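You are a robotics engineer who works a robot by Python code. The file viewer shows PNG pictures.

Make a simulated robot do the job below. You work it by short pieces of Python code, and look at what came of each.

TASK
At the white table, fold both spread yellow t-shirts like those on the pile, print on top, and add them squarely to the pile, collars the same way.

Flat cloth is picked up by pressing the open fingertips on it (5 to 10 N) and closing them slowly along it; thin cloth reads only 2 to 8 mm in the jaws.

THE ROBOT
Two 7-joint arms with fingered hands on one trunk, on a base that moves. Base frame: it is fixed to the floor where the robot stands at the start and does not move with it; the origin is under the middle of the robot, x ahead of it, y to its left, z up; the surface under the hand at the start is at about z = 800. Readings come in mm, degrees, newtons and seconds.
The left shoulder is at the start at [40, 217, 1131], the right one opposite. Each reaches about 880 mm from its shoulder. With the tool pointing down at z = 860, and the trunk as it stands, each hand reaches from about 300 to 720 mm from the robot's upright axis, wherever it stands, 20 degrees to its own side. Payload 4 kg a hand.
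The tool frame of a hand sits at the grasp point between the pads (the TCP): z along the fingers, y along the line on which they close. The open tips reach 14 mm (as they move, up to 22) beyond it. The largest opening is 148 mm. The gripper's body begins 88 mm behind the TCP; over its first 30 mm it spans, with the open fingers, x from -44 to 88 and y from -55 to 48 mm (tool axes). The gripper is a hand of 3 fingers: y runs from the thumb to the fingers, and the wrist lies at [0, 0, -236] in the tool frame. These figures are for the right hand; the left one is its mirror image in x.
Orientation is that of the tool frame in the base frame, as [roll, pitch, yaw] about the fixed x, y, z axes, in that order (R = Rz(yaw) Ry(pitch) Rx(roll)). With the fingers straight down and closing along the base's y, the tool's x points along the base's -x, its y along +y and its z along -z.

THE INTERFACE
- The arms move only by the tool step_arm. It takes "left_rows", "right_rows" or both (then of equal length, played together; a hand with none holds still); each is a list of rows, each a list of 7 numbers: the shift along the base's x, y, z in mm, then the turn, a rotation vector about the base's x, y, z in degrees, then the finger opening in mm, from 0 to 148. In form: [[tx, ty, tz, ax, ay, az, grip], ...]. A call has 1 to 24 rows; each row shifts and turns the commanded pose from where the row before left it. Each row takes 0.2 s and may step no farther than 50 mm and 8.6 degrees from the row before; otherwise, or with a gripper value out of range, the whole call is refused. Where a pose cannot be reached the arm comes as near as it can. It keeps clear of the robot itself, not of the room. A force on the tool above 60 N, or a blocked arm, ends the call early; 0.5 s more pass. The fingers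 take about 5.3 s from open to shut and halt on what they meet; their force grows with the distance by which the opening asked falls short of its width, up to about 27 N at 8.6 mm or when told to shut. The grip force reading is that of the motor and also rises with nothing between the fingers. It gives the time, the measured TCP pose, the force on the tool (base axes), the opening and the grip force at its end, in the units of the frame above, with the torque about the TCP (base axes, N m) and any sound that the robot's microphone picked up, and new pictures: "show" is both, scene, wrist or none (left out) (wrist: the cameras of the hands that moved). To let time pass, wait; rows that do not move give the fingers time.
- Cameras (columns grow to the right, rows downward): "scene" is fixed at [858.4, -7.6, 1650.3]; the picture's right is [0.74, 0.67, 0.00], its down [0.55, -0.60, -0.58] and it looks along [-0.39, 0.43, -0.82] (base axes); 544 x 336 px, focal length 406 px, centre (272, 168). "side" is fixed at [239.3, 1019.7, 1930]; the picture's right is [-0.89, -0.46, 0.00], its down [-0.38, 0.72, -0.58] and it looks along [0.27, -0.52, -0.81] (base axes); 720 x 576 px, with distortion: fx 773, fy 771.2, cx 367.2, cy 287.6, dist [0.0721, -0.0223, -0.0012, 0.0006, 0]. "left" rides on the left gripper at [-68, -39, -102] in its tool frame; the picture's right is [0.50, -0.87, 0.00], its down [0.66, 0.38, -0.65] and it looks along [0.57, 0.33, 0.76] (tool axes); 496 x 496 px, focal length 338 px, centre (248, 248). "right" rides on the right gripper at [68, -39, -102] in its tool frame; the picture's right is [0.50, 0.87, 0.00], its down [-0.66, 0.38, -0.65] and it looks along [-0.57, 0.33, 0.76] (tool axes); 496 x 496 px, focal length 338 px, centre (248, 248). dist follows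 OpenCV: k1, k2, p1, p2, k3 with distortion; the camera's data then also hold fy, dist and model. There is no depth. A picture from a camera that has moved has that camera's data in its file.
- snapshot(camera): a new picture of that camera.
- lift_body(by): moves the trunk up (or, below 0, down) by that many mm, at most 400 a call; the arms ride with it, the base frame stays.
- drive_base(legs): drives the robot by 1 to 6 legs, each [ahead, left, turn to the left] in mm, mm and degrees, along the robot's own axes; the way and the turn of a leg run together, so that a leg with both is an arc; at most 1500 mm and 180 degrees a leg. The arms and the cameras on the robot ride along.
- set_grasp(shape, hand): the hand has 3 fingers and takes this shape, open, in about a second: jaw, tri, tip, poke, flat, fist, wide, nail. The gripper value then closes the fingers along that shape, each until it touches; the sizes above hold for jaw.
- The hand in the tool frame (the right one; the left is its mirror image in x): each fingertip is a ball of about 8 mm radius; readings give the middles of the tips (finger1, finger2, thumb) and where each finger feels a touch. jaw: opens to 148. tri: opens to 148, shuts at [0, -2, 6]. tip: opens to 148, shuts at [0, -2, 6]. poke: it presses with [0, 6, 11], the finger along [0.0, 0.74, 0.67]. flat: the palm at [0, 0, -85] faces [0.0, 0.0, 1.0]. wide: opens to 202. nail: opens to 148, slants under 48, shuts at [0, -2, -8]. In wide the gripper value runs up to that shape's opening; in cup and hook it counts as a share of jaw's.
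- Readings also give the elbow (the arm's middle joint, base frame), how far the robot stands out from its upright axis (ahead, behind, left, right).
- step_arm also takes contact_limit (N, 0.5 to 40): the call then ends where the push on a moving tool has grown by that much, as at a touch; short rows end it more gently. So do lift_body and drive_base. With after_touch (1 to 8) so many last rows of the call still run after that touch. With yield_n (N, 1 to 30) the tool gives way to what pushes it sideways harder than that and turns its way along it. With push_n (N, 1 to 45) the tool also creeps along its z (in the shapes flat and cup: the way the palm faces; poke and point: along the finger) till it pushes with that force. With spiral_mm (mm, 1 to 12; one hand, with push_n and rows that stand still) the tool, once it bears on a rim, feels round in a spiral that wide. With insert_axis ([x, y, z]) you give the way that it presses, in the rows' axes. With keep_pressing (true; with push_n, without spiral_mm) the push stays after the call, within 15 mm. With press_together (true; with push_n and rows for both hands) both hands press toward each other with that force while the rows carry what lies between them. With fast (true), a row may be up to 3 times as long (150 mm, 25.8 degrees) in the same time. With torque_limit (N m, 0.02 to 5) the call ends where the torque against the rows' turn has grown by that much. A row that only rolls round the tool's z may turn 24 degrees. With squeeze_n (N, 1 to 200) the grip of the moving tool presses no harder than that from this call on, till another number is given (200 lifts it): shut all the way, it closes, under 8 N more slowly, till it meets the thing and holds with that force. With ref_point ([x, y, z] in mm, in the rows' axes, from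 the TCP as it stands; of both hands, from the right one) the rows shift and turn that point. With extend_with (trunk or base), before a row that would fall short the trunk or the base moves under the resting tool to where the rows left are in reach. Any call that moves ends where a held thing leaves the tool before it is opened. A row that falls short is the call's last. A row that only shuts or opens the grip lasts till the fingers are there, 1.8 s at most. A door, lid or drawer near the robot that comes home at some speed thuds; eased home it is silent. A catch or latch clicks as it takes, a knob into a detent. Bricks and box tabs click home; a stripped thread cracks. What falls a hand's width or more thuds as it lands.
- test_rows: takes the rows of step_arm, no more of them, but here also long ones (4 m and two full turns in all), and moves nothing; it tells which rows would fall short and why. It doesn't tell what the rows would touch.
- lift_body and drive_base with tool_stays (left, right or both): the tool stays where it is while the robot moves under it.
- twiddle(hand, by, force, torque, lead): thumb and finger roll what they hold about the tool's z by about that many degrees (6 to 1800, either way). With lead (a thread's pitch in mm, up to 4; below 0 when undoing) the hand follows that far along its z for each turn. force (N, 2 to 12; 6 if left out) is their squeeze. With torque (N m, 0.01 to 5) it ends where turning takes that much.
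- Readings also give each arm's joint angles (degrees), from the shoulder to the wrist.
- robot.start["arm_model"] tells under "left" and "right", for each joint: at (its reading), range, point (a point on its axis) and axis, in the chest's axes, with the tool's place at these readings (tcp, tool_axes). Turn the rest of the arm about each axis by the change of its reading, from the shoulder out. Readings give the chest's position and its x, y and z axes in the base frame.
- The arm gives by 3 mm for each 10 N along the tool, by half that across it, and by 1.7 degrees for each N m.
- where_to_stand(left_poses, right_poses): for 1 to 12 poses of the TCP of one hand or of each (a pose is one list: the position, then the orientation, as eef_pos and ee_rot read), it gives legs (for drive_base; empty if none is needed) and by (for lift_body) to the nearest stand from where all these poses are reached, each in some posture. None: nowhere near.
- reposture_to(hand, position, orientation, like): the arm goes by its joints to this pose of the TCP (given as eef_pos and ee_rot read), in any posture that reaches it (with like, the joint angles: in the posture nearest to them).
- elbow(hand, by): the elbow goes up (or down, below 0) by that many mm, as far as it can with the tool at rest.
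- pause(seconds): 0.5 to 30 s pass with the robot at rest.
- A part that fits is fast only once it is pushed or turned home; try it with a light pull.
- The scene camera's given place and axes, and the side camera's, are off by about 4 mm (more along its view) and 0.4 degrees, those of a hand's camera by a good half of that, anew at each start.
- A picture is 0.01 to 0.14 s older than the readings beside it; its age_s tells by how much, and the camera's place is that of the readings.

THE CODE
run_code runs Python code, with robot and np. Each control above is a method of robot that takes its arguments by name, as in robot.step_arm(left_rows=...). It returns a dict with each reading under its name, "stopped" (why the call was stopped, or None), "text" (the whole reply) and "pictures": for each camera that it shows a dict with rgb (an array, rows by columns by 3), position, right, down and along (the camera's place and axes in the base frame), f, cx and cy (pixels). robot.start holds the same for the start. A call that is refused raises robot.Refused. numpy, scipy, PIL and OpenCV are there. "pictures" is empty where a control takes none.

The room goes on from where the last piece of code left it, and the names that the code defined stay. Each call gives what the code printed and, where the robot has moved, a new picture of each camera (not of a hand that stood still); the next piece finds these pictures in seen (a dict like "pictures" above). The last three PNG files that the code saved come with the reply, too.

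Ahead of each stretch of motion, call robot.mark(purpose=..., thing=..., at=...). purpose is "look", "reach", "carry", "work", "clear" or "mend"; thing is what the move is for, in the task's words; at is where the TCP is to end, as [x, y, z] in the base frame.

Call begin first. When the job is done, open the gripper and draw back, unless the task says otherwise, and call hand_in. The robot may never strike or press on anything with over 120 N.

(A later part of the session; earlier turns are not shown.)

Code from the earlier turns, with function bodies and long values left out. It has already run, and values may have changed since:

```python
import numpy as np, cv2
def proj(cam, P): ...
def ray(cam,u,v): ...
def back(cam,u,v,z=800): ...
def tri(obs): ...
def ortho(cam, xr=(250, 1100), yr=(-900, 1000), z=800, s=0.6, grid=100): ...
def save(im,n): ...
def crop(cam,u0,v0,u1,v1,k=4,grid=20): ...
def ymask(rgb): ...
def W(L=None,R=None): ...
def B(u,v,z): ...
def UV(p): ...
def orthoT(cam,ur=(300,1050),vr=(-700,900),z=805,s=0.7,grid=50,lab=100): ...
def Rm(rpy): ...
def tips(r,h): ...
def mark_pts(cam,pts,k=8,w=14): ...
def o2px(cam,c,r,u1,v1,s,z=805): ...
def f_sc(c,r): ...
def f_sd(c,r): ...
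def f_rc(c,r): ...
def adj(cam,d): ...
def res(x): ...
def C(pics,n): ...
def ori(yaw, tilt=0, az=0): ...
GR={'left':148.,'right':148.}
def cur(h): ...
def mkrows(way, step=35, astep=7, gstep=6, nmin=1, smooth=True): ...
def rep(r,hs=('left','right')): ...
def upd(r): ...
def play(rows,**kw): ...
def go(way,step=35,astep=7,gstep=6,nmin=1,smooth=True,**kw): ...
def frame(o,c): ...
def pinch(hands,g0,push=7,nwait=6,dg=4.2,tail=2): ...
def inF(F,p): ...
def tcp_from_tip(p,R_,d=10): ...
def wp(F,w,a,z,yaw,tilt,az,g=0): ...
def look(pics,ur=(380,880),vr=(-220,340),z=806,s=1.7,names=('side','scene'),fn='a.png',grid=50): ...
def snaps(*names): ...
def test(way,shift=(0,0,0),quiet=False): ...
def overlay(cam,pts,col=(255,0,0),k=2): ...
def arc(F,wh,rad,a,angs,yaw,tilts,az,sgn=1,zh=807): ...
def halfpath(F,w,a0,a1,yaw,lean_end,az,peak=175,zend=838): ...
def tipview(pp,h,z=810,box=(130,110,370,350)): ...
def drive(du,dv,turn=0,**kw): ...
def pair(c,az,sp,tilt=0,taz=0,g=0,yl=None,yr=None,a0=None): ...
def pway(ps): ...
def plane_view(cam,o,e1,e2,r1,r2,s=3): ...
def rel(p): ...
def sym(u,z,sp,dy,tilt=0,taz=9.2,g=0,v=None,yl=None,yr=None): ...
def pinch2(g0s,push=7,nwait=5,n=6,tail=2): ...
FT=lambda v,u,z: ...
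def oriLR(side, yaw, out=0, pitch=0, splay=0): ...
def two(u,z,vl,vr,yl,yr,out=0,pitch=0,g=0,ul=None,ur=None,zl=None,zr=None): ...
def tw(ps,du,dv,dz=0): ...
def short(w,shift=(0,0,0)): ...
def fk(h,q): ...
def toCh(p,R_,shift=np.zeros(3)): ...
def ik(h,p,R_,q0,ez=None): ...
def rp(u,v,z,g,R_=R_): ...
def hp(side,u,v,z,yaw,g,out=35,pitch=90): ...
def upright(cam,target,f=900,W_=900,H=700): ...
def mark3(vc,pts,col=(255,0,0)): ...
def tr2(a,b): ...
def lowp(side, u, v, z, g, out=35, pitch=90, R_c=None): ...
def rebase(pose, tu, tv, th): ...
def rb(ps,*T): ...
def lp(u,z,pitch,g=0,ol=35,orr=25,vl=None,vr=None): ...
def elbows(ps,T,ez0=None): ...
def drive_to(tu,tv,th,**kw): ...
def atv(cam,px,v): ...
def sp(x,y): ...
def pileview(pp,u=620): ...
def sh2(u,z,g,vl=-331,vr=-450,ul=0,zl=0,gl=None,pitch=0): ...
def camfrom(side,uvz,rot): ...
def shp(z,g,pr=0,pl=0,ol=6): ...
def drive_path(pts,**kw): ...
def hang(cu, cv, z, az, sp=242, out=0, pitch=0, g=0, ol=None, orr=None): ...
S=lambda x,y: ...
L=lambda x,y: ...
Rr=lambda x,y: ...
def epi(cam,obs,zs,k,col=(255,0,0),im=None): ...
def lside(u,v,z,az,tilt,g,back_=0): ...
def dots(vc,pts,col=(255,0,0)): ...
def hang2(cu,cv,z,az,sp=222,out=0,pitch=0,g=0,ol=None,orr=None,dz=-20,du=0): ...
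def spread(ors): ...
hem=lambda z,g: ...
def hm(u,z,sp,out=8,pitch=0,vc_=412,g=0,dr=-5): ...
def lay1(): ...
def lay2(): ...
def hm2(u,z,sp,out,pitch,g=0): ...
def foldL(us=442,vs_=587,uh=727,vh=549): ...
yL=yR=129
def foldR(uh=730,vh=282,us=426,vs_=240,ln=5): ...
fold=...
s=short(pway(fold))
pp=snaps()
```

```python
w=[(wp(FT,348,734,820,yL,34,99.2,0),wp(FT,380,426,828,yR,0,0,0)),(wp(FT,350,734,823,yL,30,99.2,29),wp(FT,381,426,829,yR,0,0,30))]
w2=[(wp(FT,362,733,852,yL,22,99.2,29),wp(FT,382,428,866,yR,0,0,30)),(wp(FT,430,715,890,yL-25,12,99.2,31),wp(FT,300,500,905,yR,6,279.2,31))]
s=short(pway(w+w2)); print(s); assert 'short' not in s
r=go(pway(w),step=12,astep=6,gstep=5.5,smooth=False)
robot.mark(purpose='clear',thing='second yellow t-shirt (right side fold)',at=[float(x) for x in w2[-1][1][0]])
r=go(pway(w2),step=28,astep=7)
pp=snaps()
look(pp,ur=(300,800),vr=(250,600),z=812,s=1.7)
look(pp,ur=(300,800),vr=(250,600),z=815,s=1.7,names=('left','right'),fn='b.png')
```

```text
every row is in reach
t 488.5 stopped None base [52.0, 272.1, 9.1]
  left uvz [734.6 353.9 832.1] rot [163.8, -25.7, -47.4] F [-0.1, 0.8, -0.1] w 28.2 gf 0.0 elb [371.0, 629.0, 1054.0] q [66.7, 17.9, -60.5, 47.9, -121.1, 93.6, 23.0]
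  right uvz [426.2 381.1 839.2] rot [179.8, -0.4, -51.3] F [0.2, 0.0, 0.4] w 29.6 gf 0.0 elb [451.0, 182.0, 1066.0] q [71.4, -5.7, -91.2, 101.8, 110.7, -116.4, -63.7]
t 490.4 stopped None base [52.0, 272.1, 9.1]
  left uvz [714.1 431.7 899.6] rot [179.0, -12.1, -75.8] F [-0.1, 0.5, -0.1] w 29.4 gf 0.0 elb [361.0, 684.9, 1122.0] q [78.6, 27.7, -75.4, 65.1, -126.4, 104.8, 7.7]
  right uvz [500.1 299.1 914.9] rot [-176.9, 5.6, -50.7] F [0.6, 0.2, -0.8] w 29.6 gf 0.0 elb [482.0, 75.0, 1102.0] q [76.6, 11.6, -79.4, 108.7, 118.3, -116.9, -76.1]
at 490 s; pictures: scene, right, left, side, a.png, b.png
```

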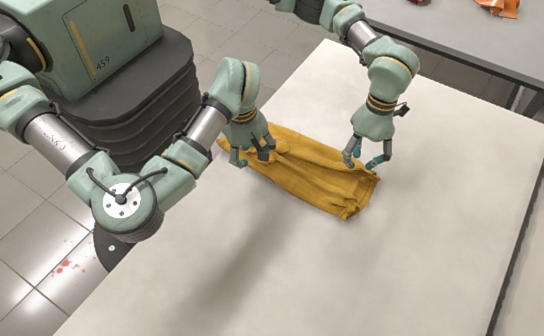

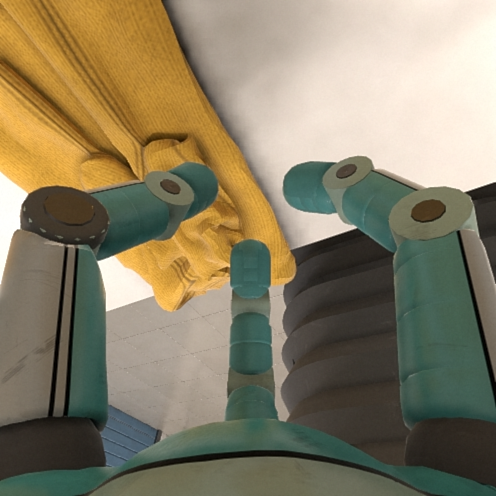

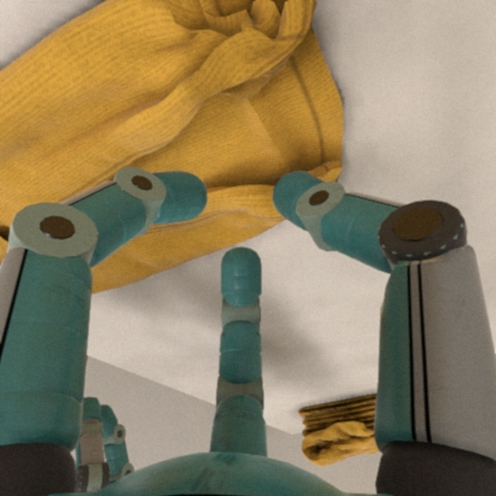

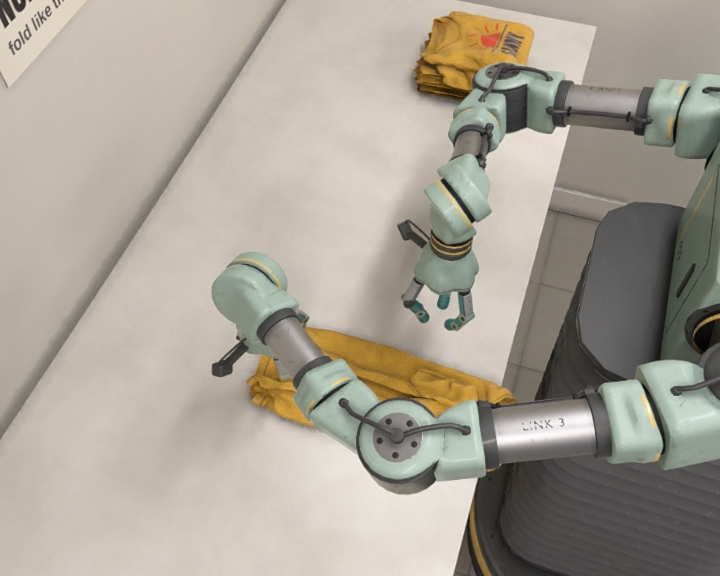

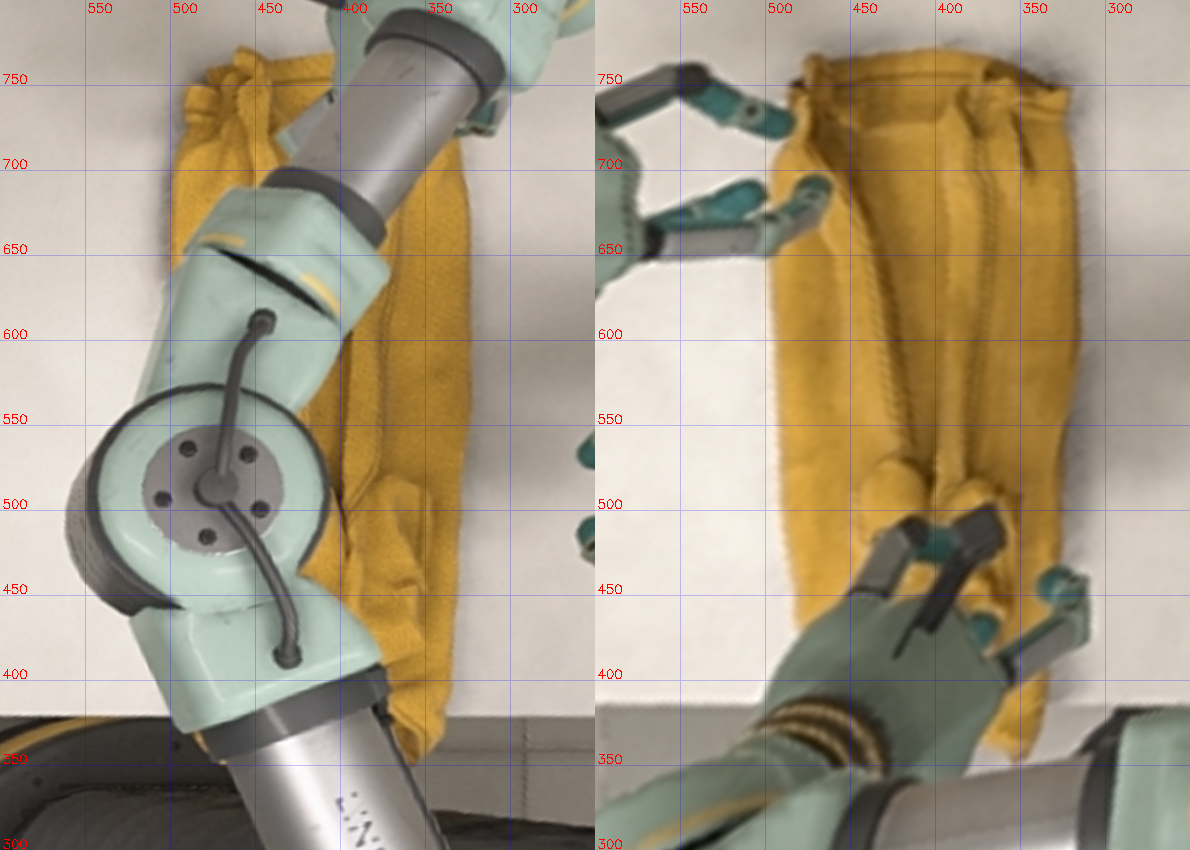

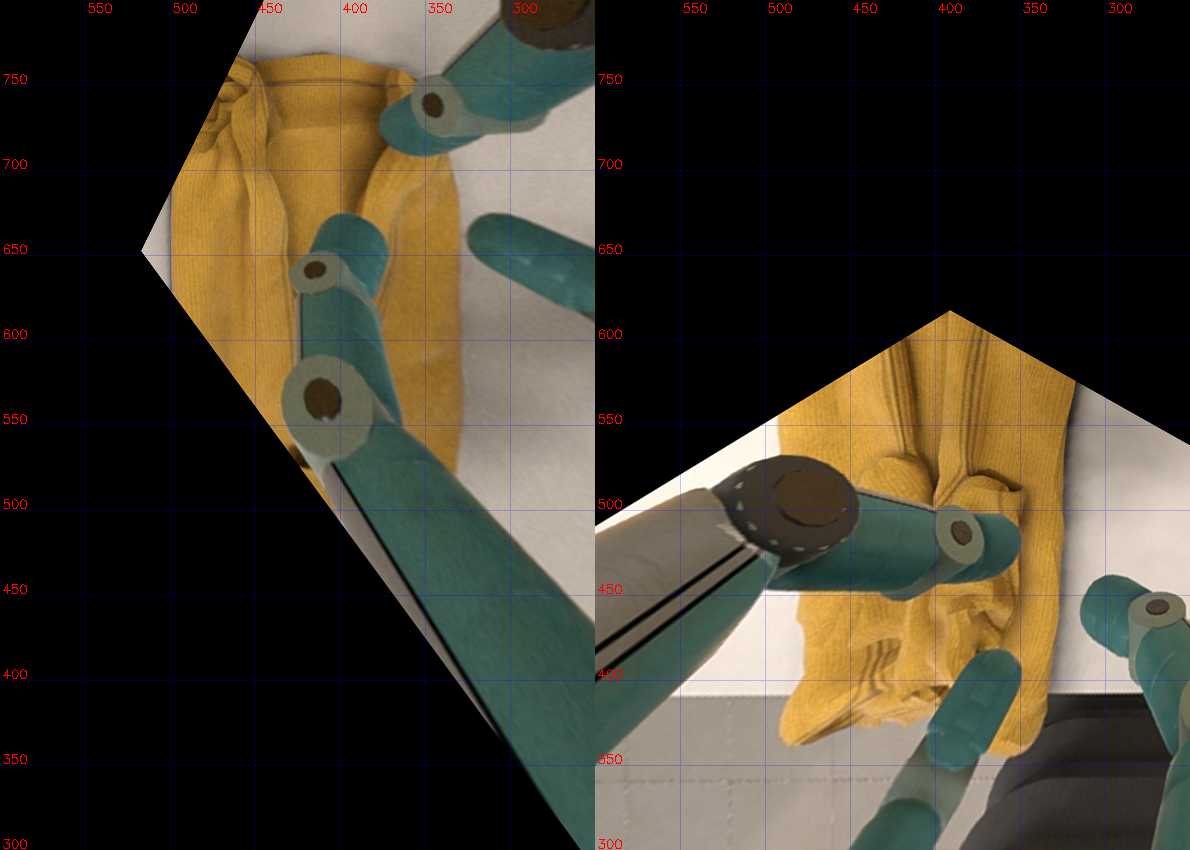

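```python
VC=408
def chain(vc_=VC):
    l,r_=vc_+65,vc_-66
    a=[two(715,880,l+15,r_-15,75,129,8,0,34),two(733,806,l,r_,69,129,8,0,34),two(714,835,l,r_,69,129,11,6,0),two(690,868,l,r_,69,129,18,16,0),two(672,890,l,r_,69,129,25,28,0)]
    b=[two(412,882,l,r_,69,129,33,42,0),two(402,866,l,r_,69,129,38,58,0),two(390,850,l,r_,69,129,38,74,0),two(383,849,l,r_,69,129,38,88,0),two(335,840,l+18,r_-18,69,129,38,90,40),
       two(300,822,l+22,r_-22,120,80,35,90,78),two(305,815,l+20,r_-20,159,39,35,90,100)]
    b+=[(lowp('left',u,vc_+dv,z,g),lowp('right',u,vc_-dv-8,z,g)) for u,dv,z,g in ((365,50,749,104),(388,45,755,104),(366,48,790,86),(385,55,829,20))]
    b+=[two(390,892,vc_+55,vc_-55,159,39,35,76,0),two(412,935,vc_+55,vc_-55,159,39,35,58,0),two(448,975,vc_+55,vc_-55,159,39,35,38,0),two(480,1020,vc_+55,vc_-55,159,39,35,18,0),two(490,1080,vc_+55,vc_-55,159,39,35,0,0)]
    return a,b
a,b=chain()
for v0_ in (360,345):
  for dz in (0,50):
    print(v0_,dz,short(pway(rb(tw(a,0,0,-dz),98,v0_,0)+rb(tw(b,0,0,-dz),-160,v0_,0))))
```

```text
360 0 every row is in reach
360 50 every row is in reach
345 0 every row is in reach
345 50 every row is in reach
at 490 s; pictures: scene, side
```

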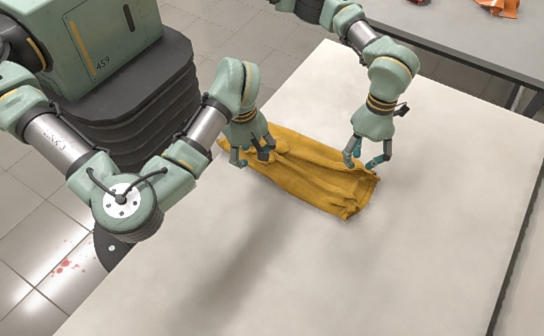

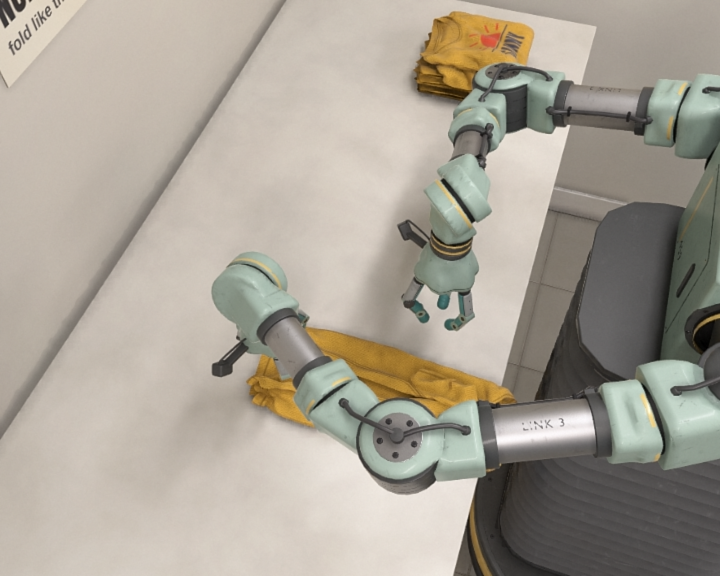

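```python
robot.mark(purpose='reach',thing='second yellow t-shirt (hem corners)',at=[float(x) for x in B(733,342,826)])
r=drive_to(96,357,0)
ps=[two(725,885,510,345,80,129,9,0,33,ur=660,zr=895),two(731,855,475,340,69,129,8,0,34)]
s=short(pway(ps)); print(s); assert 'short' not in s
r=go(pway(ps),step=30,astep=8)
pp=snaps()
save(np.hstack([orthoT(C(pp,'left'),(620,800),(380,560),818,4.5,grid=20,lab=20),orthoT(C(pp,'right'),(620,800),(260,440),818,4.5,grid=20,lab=20)]),'a.png')
save(np.hstack([tipview(pp,'left',815,box=(100,60,400,340)),tipview(pp,'right',812,box=(100,60,400,340))]),'b.png')
look(pp,ur=(300,800),vr=(250,600),z=812,s=1.7,fn='c.png')
```

```text
t 492.5 stopped None base [35.0, 366.7, 9.0]
  left uvz [714.7 530.2 899.8] rot [179.0, -11.8, -75.8] F [-1.0, 0.9, 0.1] w 29.4 gf 0.0 elb [346.0, 782.0, 1122.0] q [78.8, 27.6, -75.7, 65.1, -126.6, 104.9, 7.6]
  right uvz [500.8 396.8 914.8] rot [-177.0, 5.6, -50.6] F [0.9, 0.8, -0.1] w 29.6 gf 0.0 elb [468.0, 172.0, 1102.0] q [76.6, 11.5, -79.4, 108.7, 118.4, -116.9, -76.1]
base uv [ 93. 356.   0.] th -0.2
every row is in reach
t 495.0 stopped None base [35.0, 366.7, 9.0]
  left uvz [731.1 476.3 865.6] rot [-175.7, -7.0, -111.1] F [-0.2, 0.8, -0.1] w 31.6 gf 0.0 elb [375.0, 724.0, 1120.0] q [79.6, 17.6, -82.8, 55.5, -124.6, 99.0, -23.4]
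  right uvz [731.8 339.3 864.3] rot [-176.3, 6.9, -50.8] F [0.4, -0.5, 0.2] w 33.0 gf 0.0 elb [456.0, 237.0, 1089.0] q [73.2, 0.9, -61.5, 43.6, 100.3, -111.1, -136.6]
at 495 s; pictures: scene, right, left, side, a.png, b.png, c.png
```

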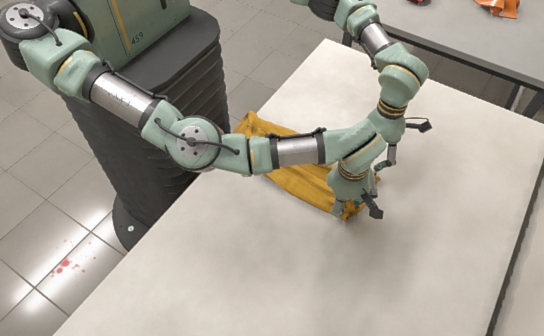

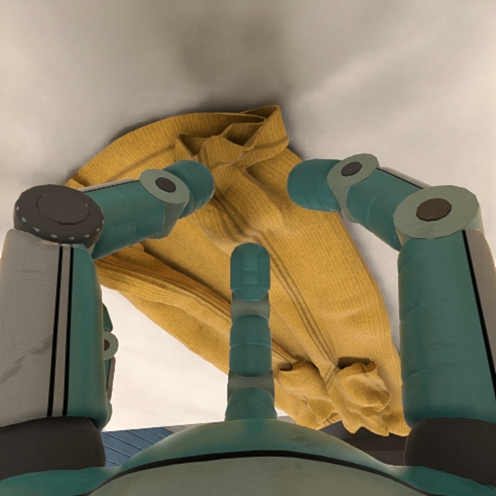

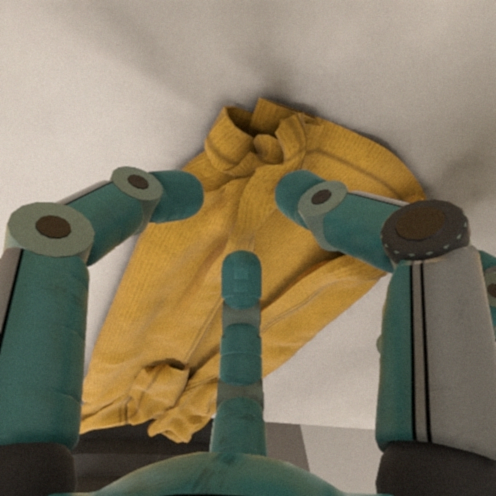

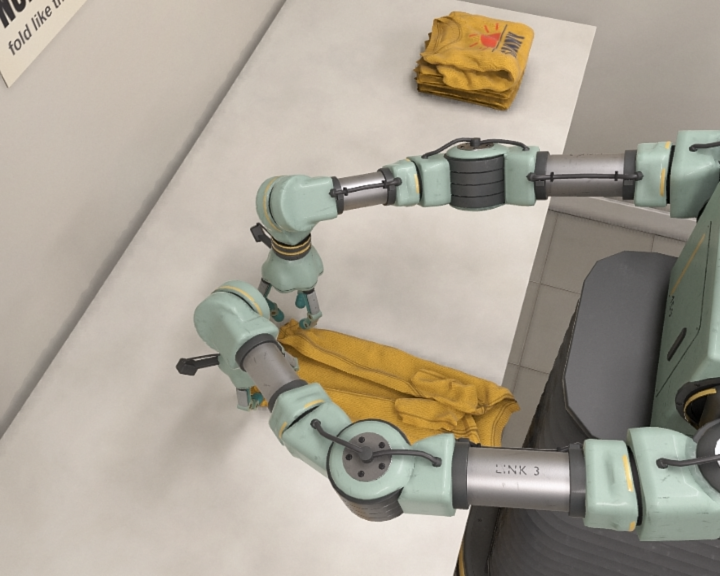

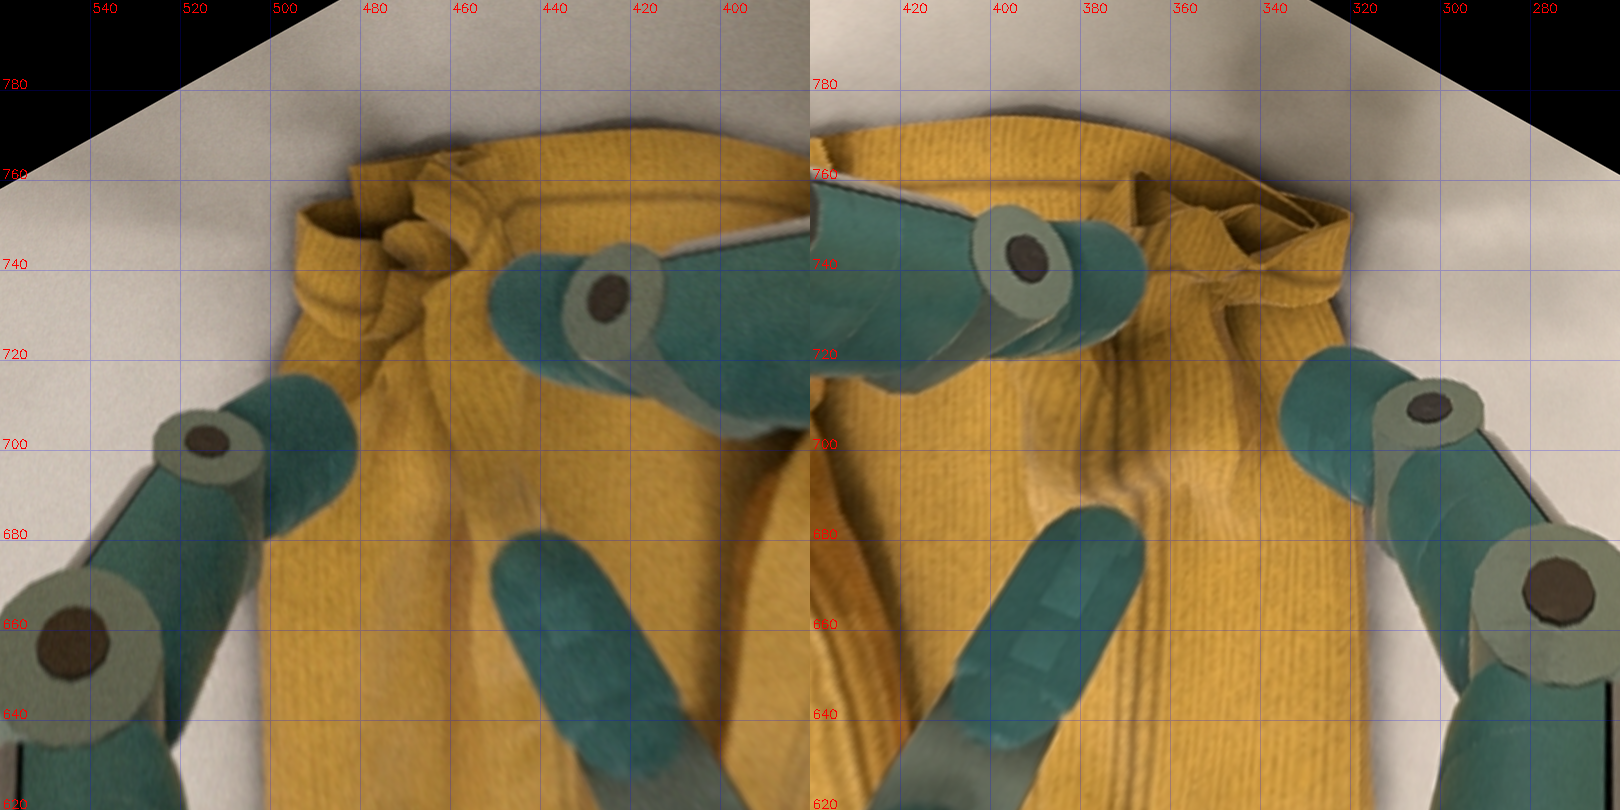

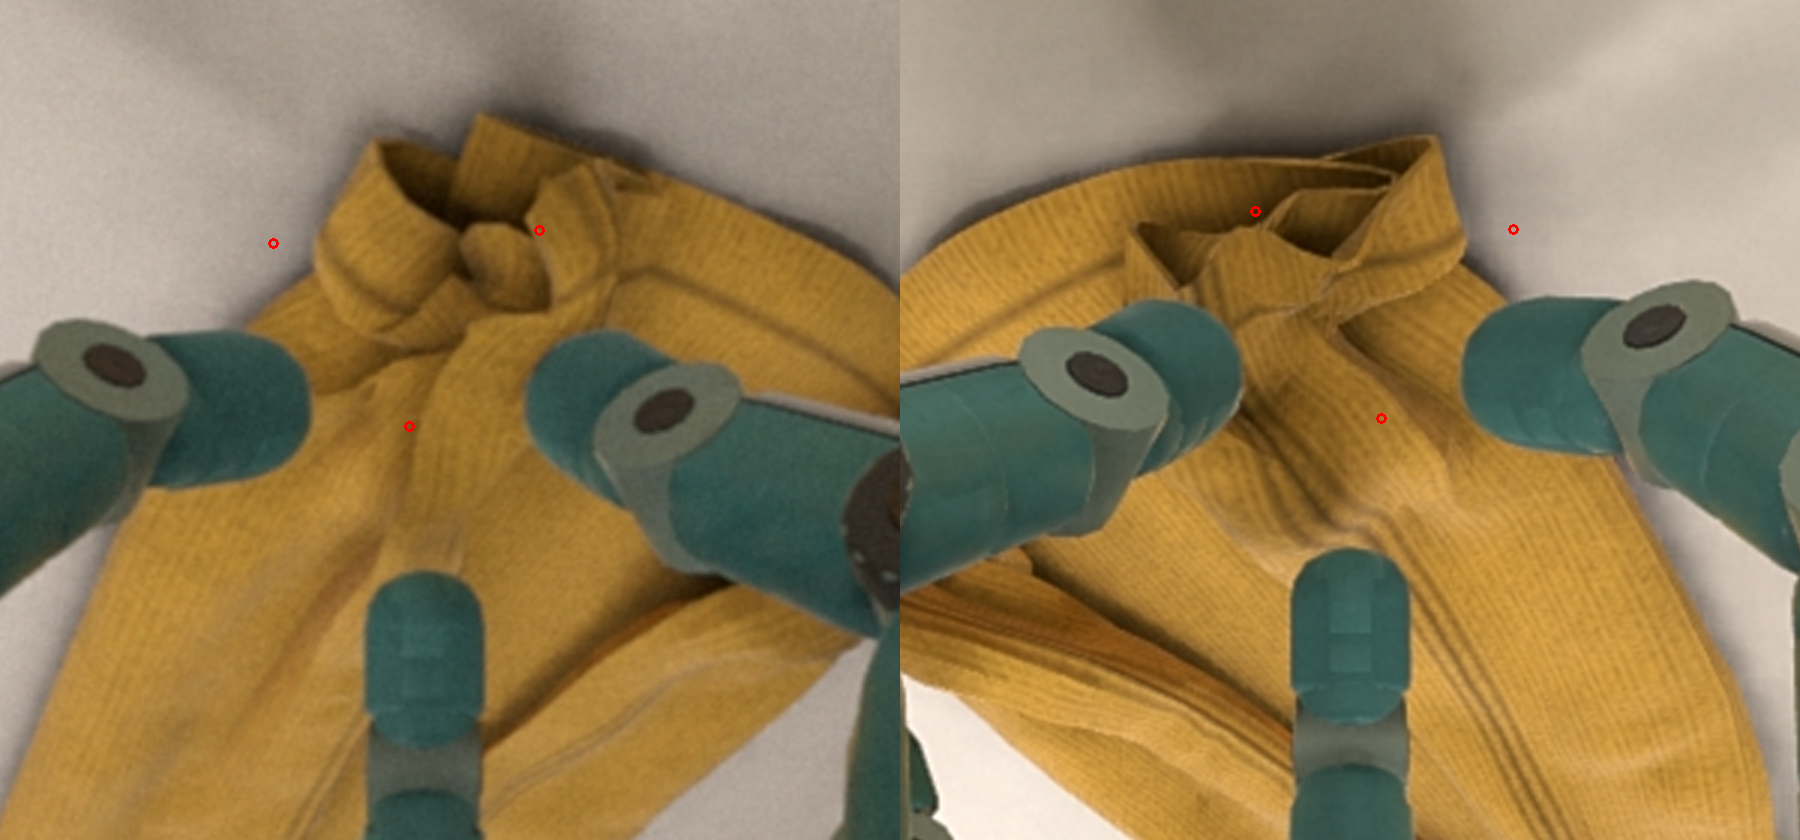

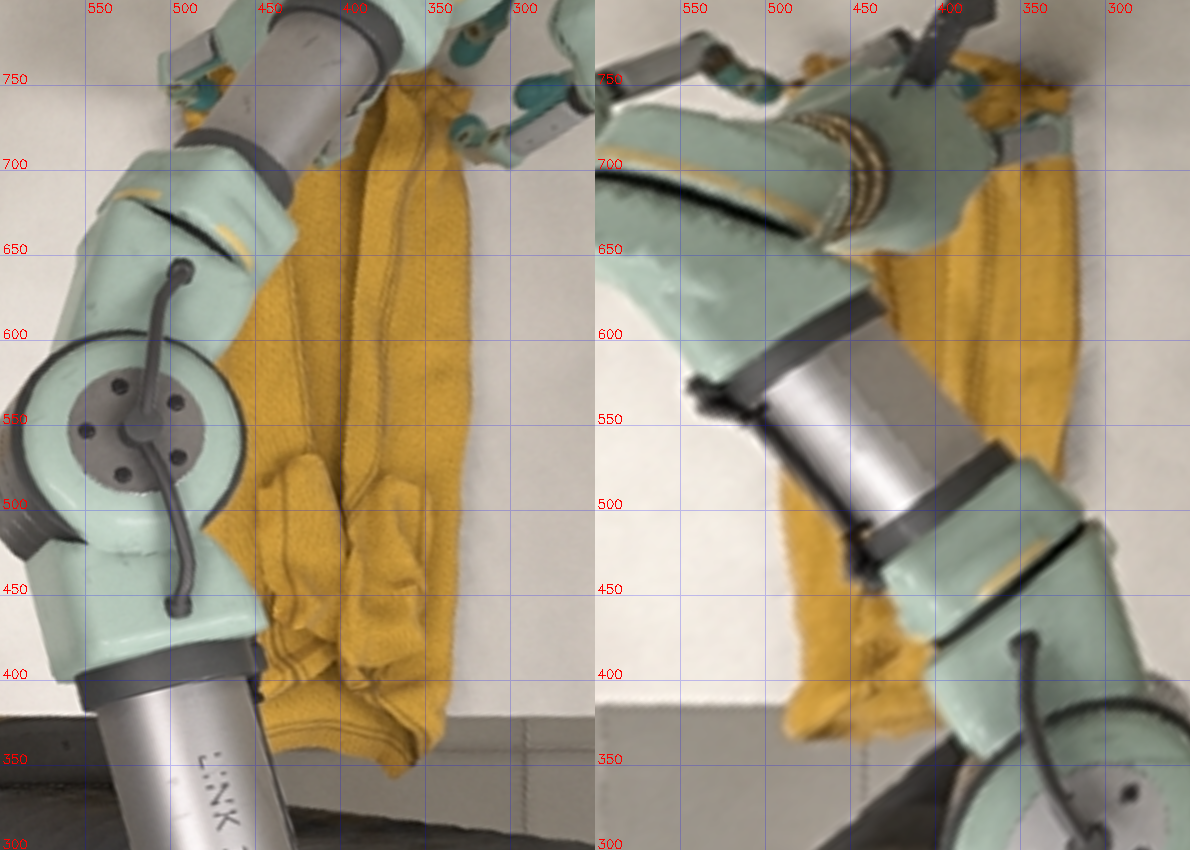

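```python
r=go(pway([two(729,822,474,342,69,129,8,0,35,ur=730)]),step=14)
r=pinch2({'left':35,'right':35},push=6,nwait=5,n=8)
pp=snaps()
save(np.hstack([tipview(pp,'left',815,box=(100,60,400,340)),tipview(pp,'right',812,box=(100,60,400,340))]),'b.png')
look(pp,ur=(300,800),vr=(250,600),z=812,s=1.7,fn='c.png')
```

```text
t 497.1 stopped None base [35.0, 366.7, 9.0]
  left uvz [728.8 475.2 831.3] rot [-176.3, -6.9, -111.5] F [-0.2, 0.3, 0.6] w 33.0 gf 0.1 elb [375.0, 716.0, 1102.0] q [76.6, 16.3, -83.2, 52.9, -124.7, 95.9, -24.0]
  right uvz [729.1 338.8 832.8] rot [-175.6, 7.1, -50.7] F [0.9, -0.3, 0.0] w 33.0 gf 0.1 elb [451.0, 234.0, 1071.0] q [70.2, 1.1, -61.7, 43.7, 96.6, -106.6, -139.5]
t 502.2 stopped None base [35.0, 366.7, 9.0]
  left uvz [729.2 472.4 815.8] rot [-176.1, -6.9, -111.5] F [0.2, 1.1, 5.9] w 16.0 gf 26.9 elb [375.0, 708.0, 1092.0] q [75.2, 15.1, -83.1, 50.5, -124.7, 94.0, -24.4]
  right uvz [729.6 342.7 815.1] rot [-175.3, 7.0, -50.6] F [1.4, 0.7, 6.1] w 17.3 gf 27.3 elb [447.0, 244.0, 1065.0] q [69.2, -0.5, -61.7, 39.9, 94.0, -103.1, -143.1]
at 502 s; pictures: scene, right, left, side, b.png, c.png
```

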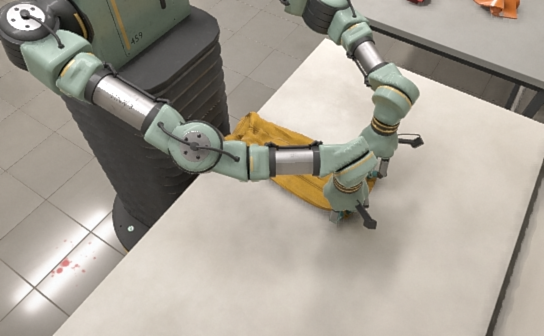

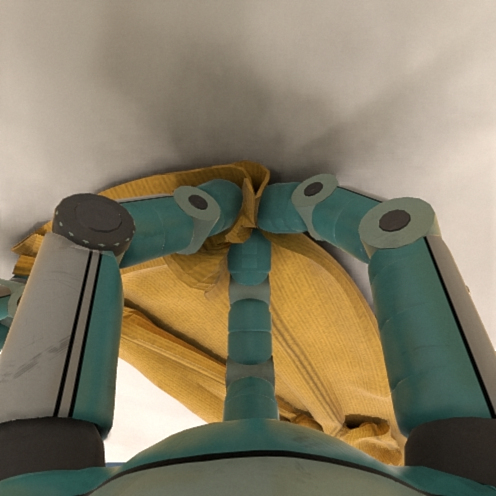

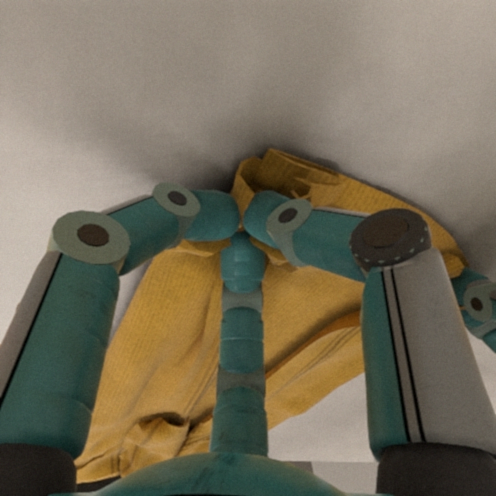

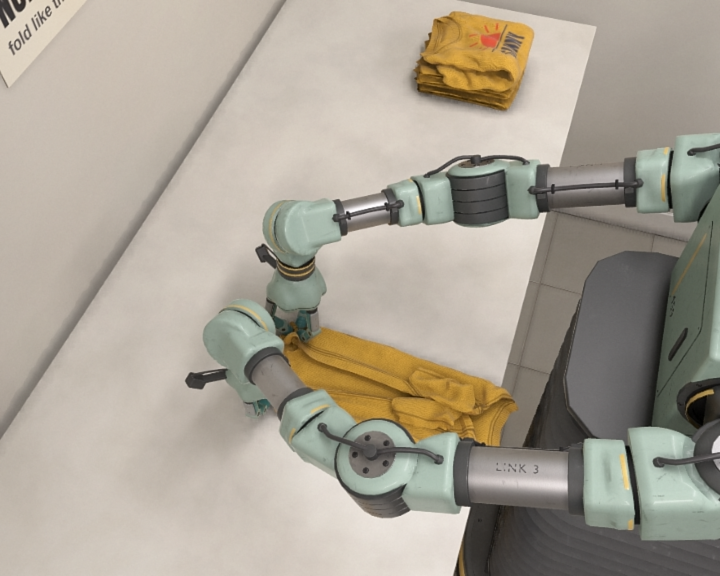

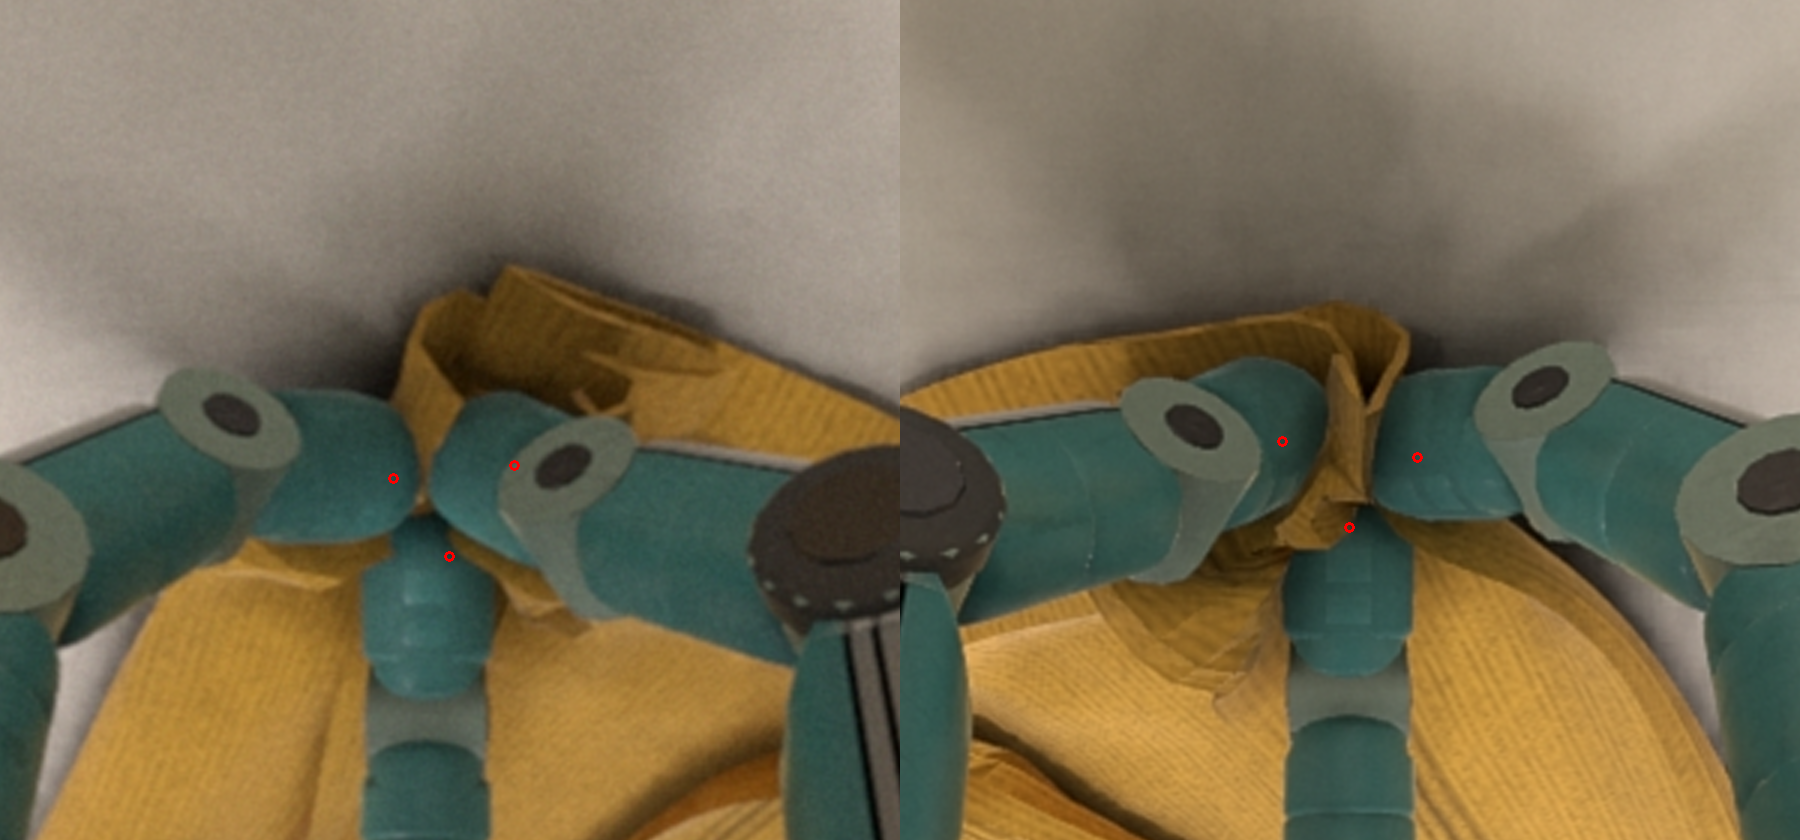

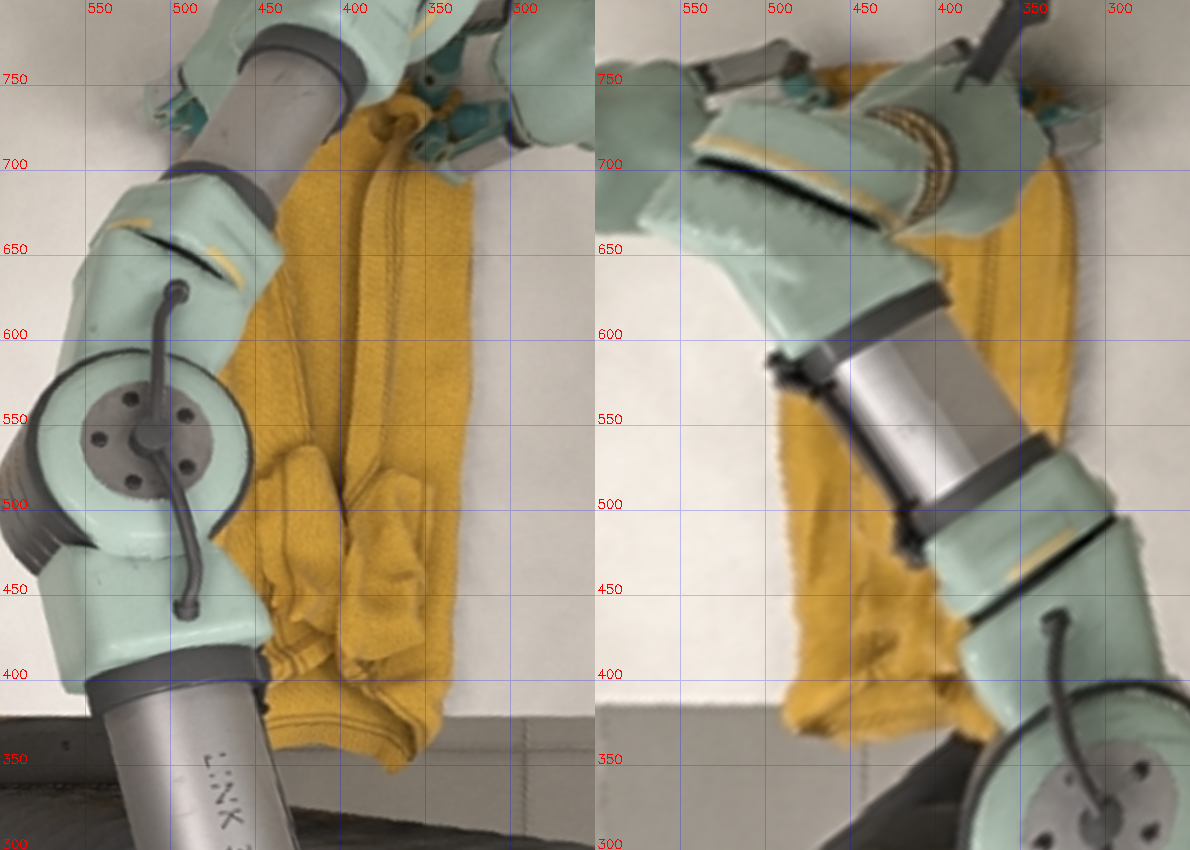

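```python
HL,HR=472,343
robot.mark(purpose='work',thing='second yellow t-shirt (half fold)',at=[float(x) for x in B(385,HR,850)])
r=go(pway([two(722,809,HL,HR,69,129,8,0,0),two(695,809,HL,HR,69,129,8,0,0)]),step=9)
pp=snaps()
look(pp,ur=(300,800),vr=(250,600),z=812,s=1.7,fn='c.png')
```

```text
t 503.6 stopped None base [35.0, 366.7, 9.0]
  left uvz [694.8 474.2 817. ] rot [-176.0, -6.9, -111.0] F [0.8, 0.9, 1.8] w 15.6 gf 26.6 elb [358.0, 746.0, 1087.0] q [73.9, 21.5, -83.3, 66.3, -126.8, 94.4, -14.6]
  right uvz [694.1 341.1 816.2] rot [-176.3, 7.0, -50.7] F [2.1, 0.2, 1.9] w 17.2 gf 26.5 elb [447.0, 206.0, 1043.0] q [65.8, 5.5, -63.2, 57.3, 97.6, -109.5, -129.9]
at 504 s; pictures: scene, right, left, side, c.png
```

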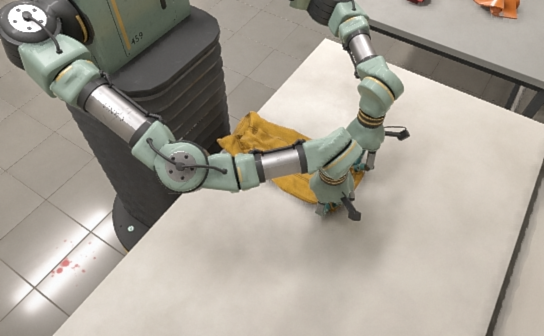

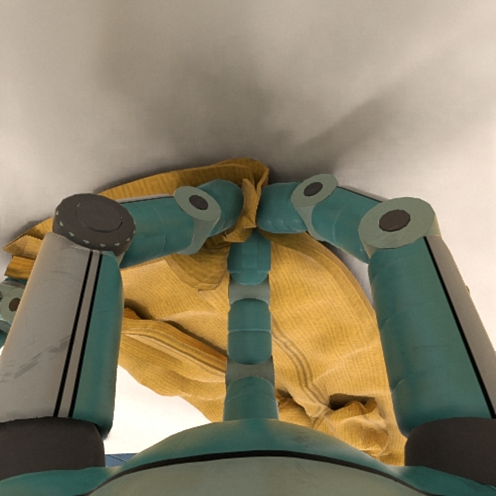

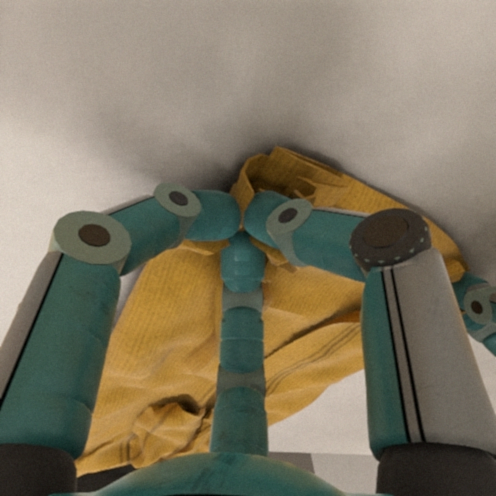

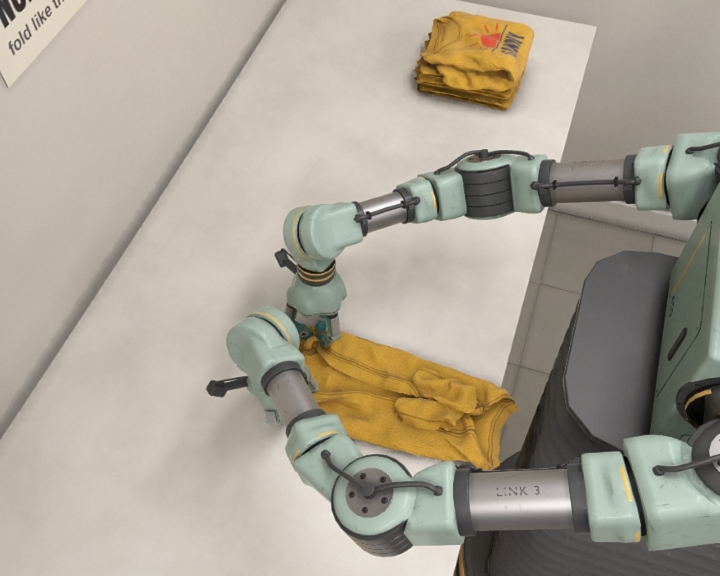

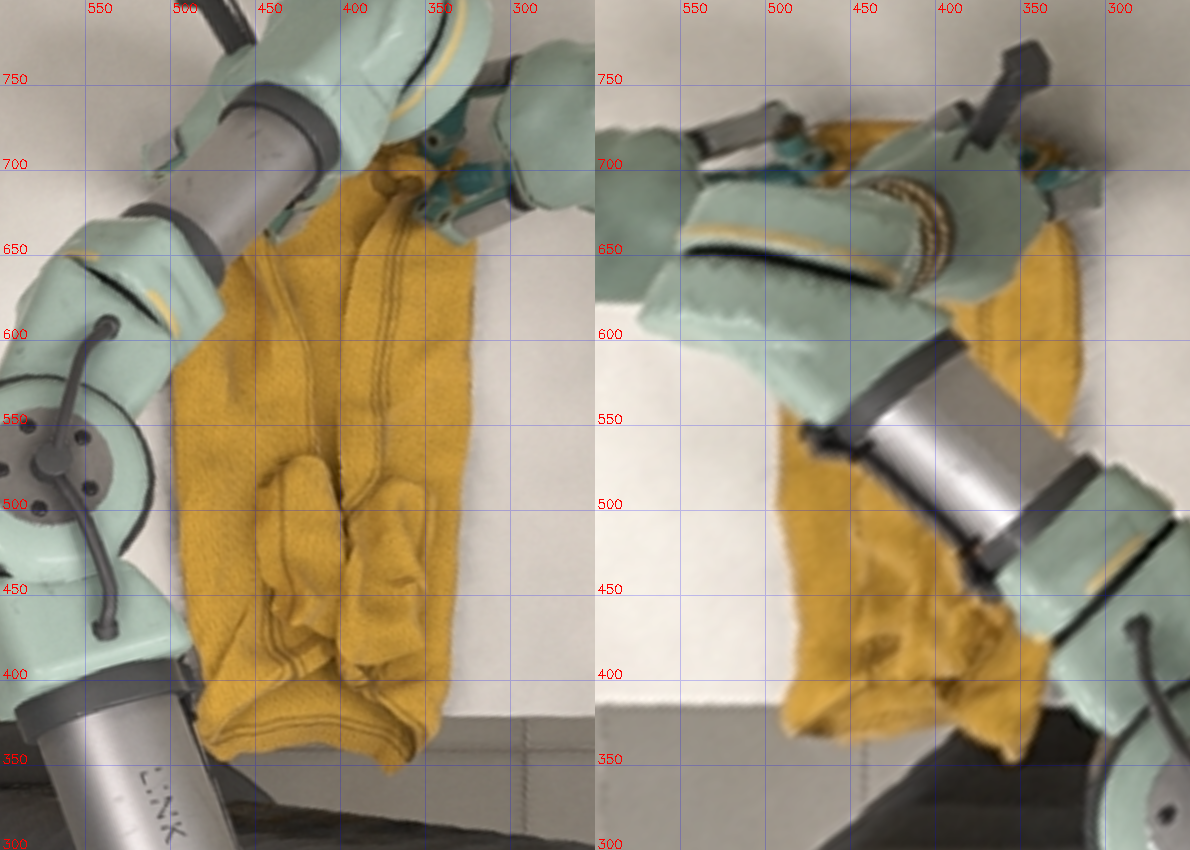

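```python
w1=[two(686,835,HL,HR,69,129,11,6,0),two(674,868,HL,HR,69,129,18,16,0),two(664,892,HL,HR,69,129,25,28,0)]
s=short(pway(w1)); print(s); assert 'short' not in s
r=go(pway(w1),step=22,astep=5)
assert not r['stopped']
r=drive(-245,0)
pp=snaps()
cs,cl,cr,cc=C(pp,'side'),C(pp,'left'),C(pp,'right'),C(pp,'scene')
vs=upright(cs,B(460,408,830),f=2800,W_=800,H=750); vc=upright(cc,B(460,408,830),f=2000,W_=750,H=750)
save(np.hstack([vs['rgb'],vc['rgb']]),'a.png')
look(pp,ur=(300,700),vr=(250,600),z=812,s=2,fn='c.png')
```

```text
every row is in reach
t 506.4 stopped None base [34.9, 366.7, 9.0]
  left uvz [659.7 476.8 898.6] rot [-143.8, -4.9, -118.9] F [0.3, 0.7, -0.8] w 15.6 gf 26.7 elb [262.0, 855.0, 1065.0] q [64.0, 43.2, -70.0, 108.5, -138.7, 73.2, 6.0]
  right uvz [660.  338.6 899.3] rot [-143.4, 5.0, -43.1] F [-0.1, -0.1, -0.6] w 16.7 gf 26.6 elb [416.0, 79.0, 995.0] q [54.4, 24.4, -56.0, 106.0, 76.4, -93.6, -123.5]
t 508.9 stopped None base [-209.0, 323.4, 9.4]
  left uvz [409.7 476.6 898. ] rot [-143.5, -4.9, -118.8] F [0.2, 1.2, -0.1] w 15.6 gf 27.1 elb [13.0, 815.0, 1064.0] q [63.8, 43.2, -69.8, 108.5, -138.7, 72.8, 6.0]
  right uvz [409.6 339.  899.1] rot [-143.7, 5.2, -43.1] F [-0.4, 0.0, -1.0] w 16.7 gf 26.8 elb [169.0, 39.0, 996.0] q [54.6, 24.3, -56.1, 105.8, 76.7, -93.7, -123.4]
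base uv [-155.  353.    0.]
at 509 s; pictures: scene, right, left, side, a.png, c.png
```

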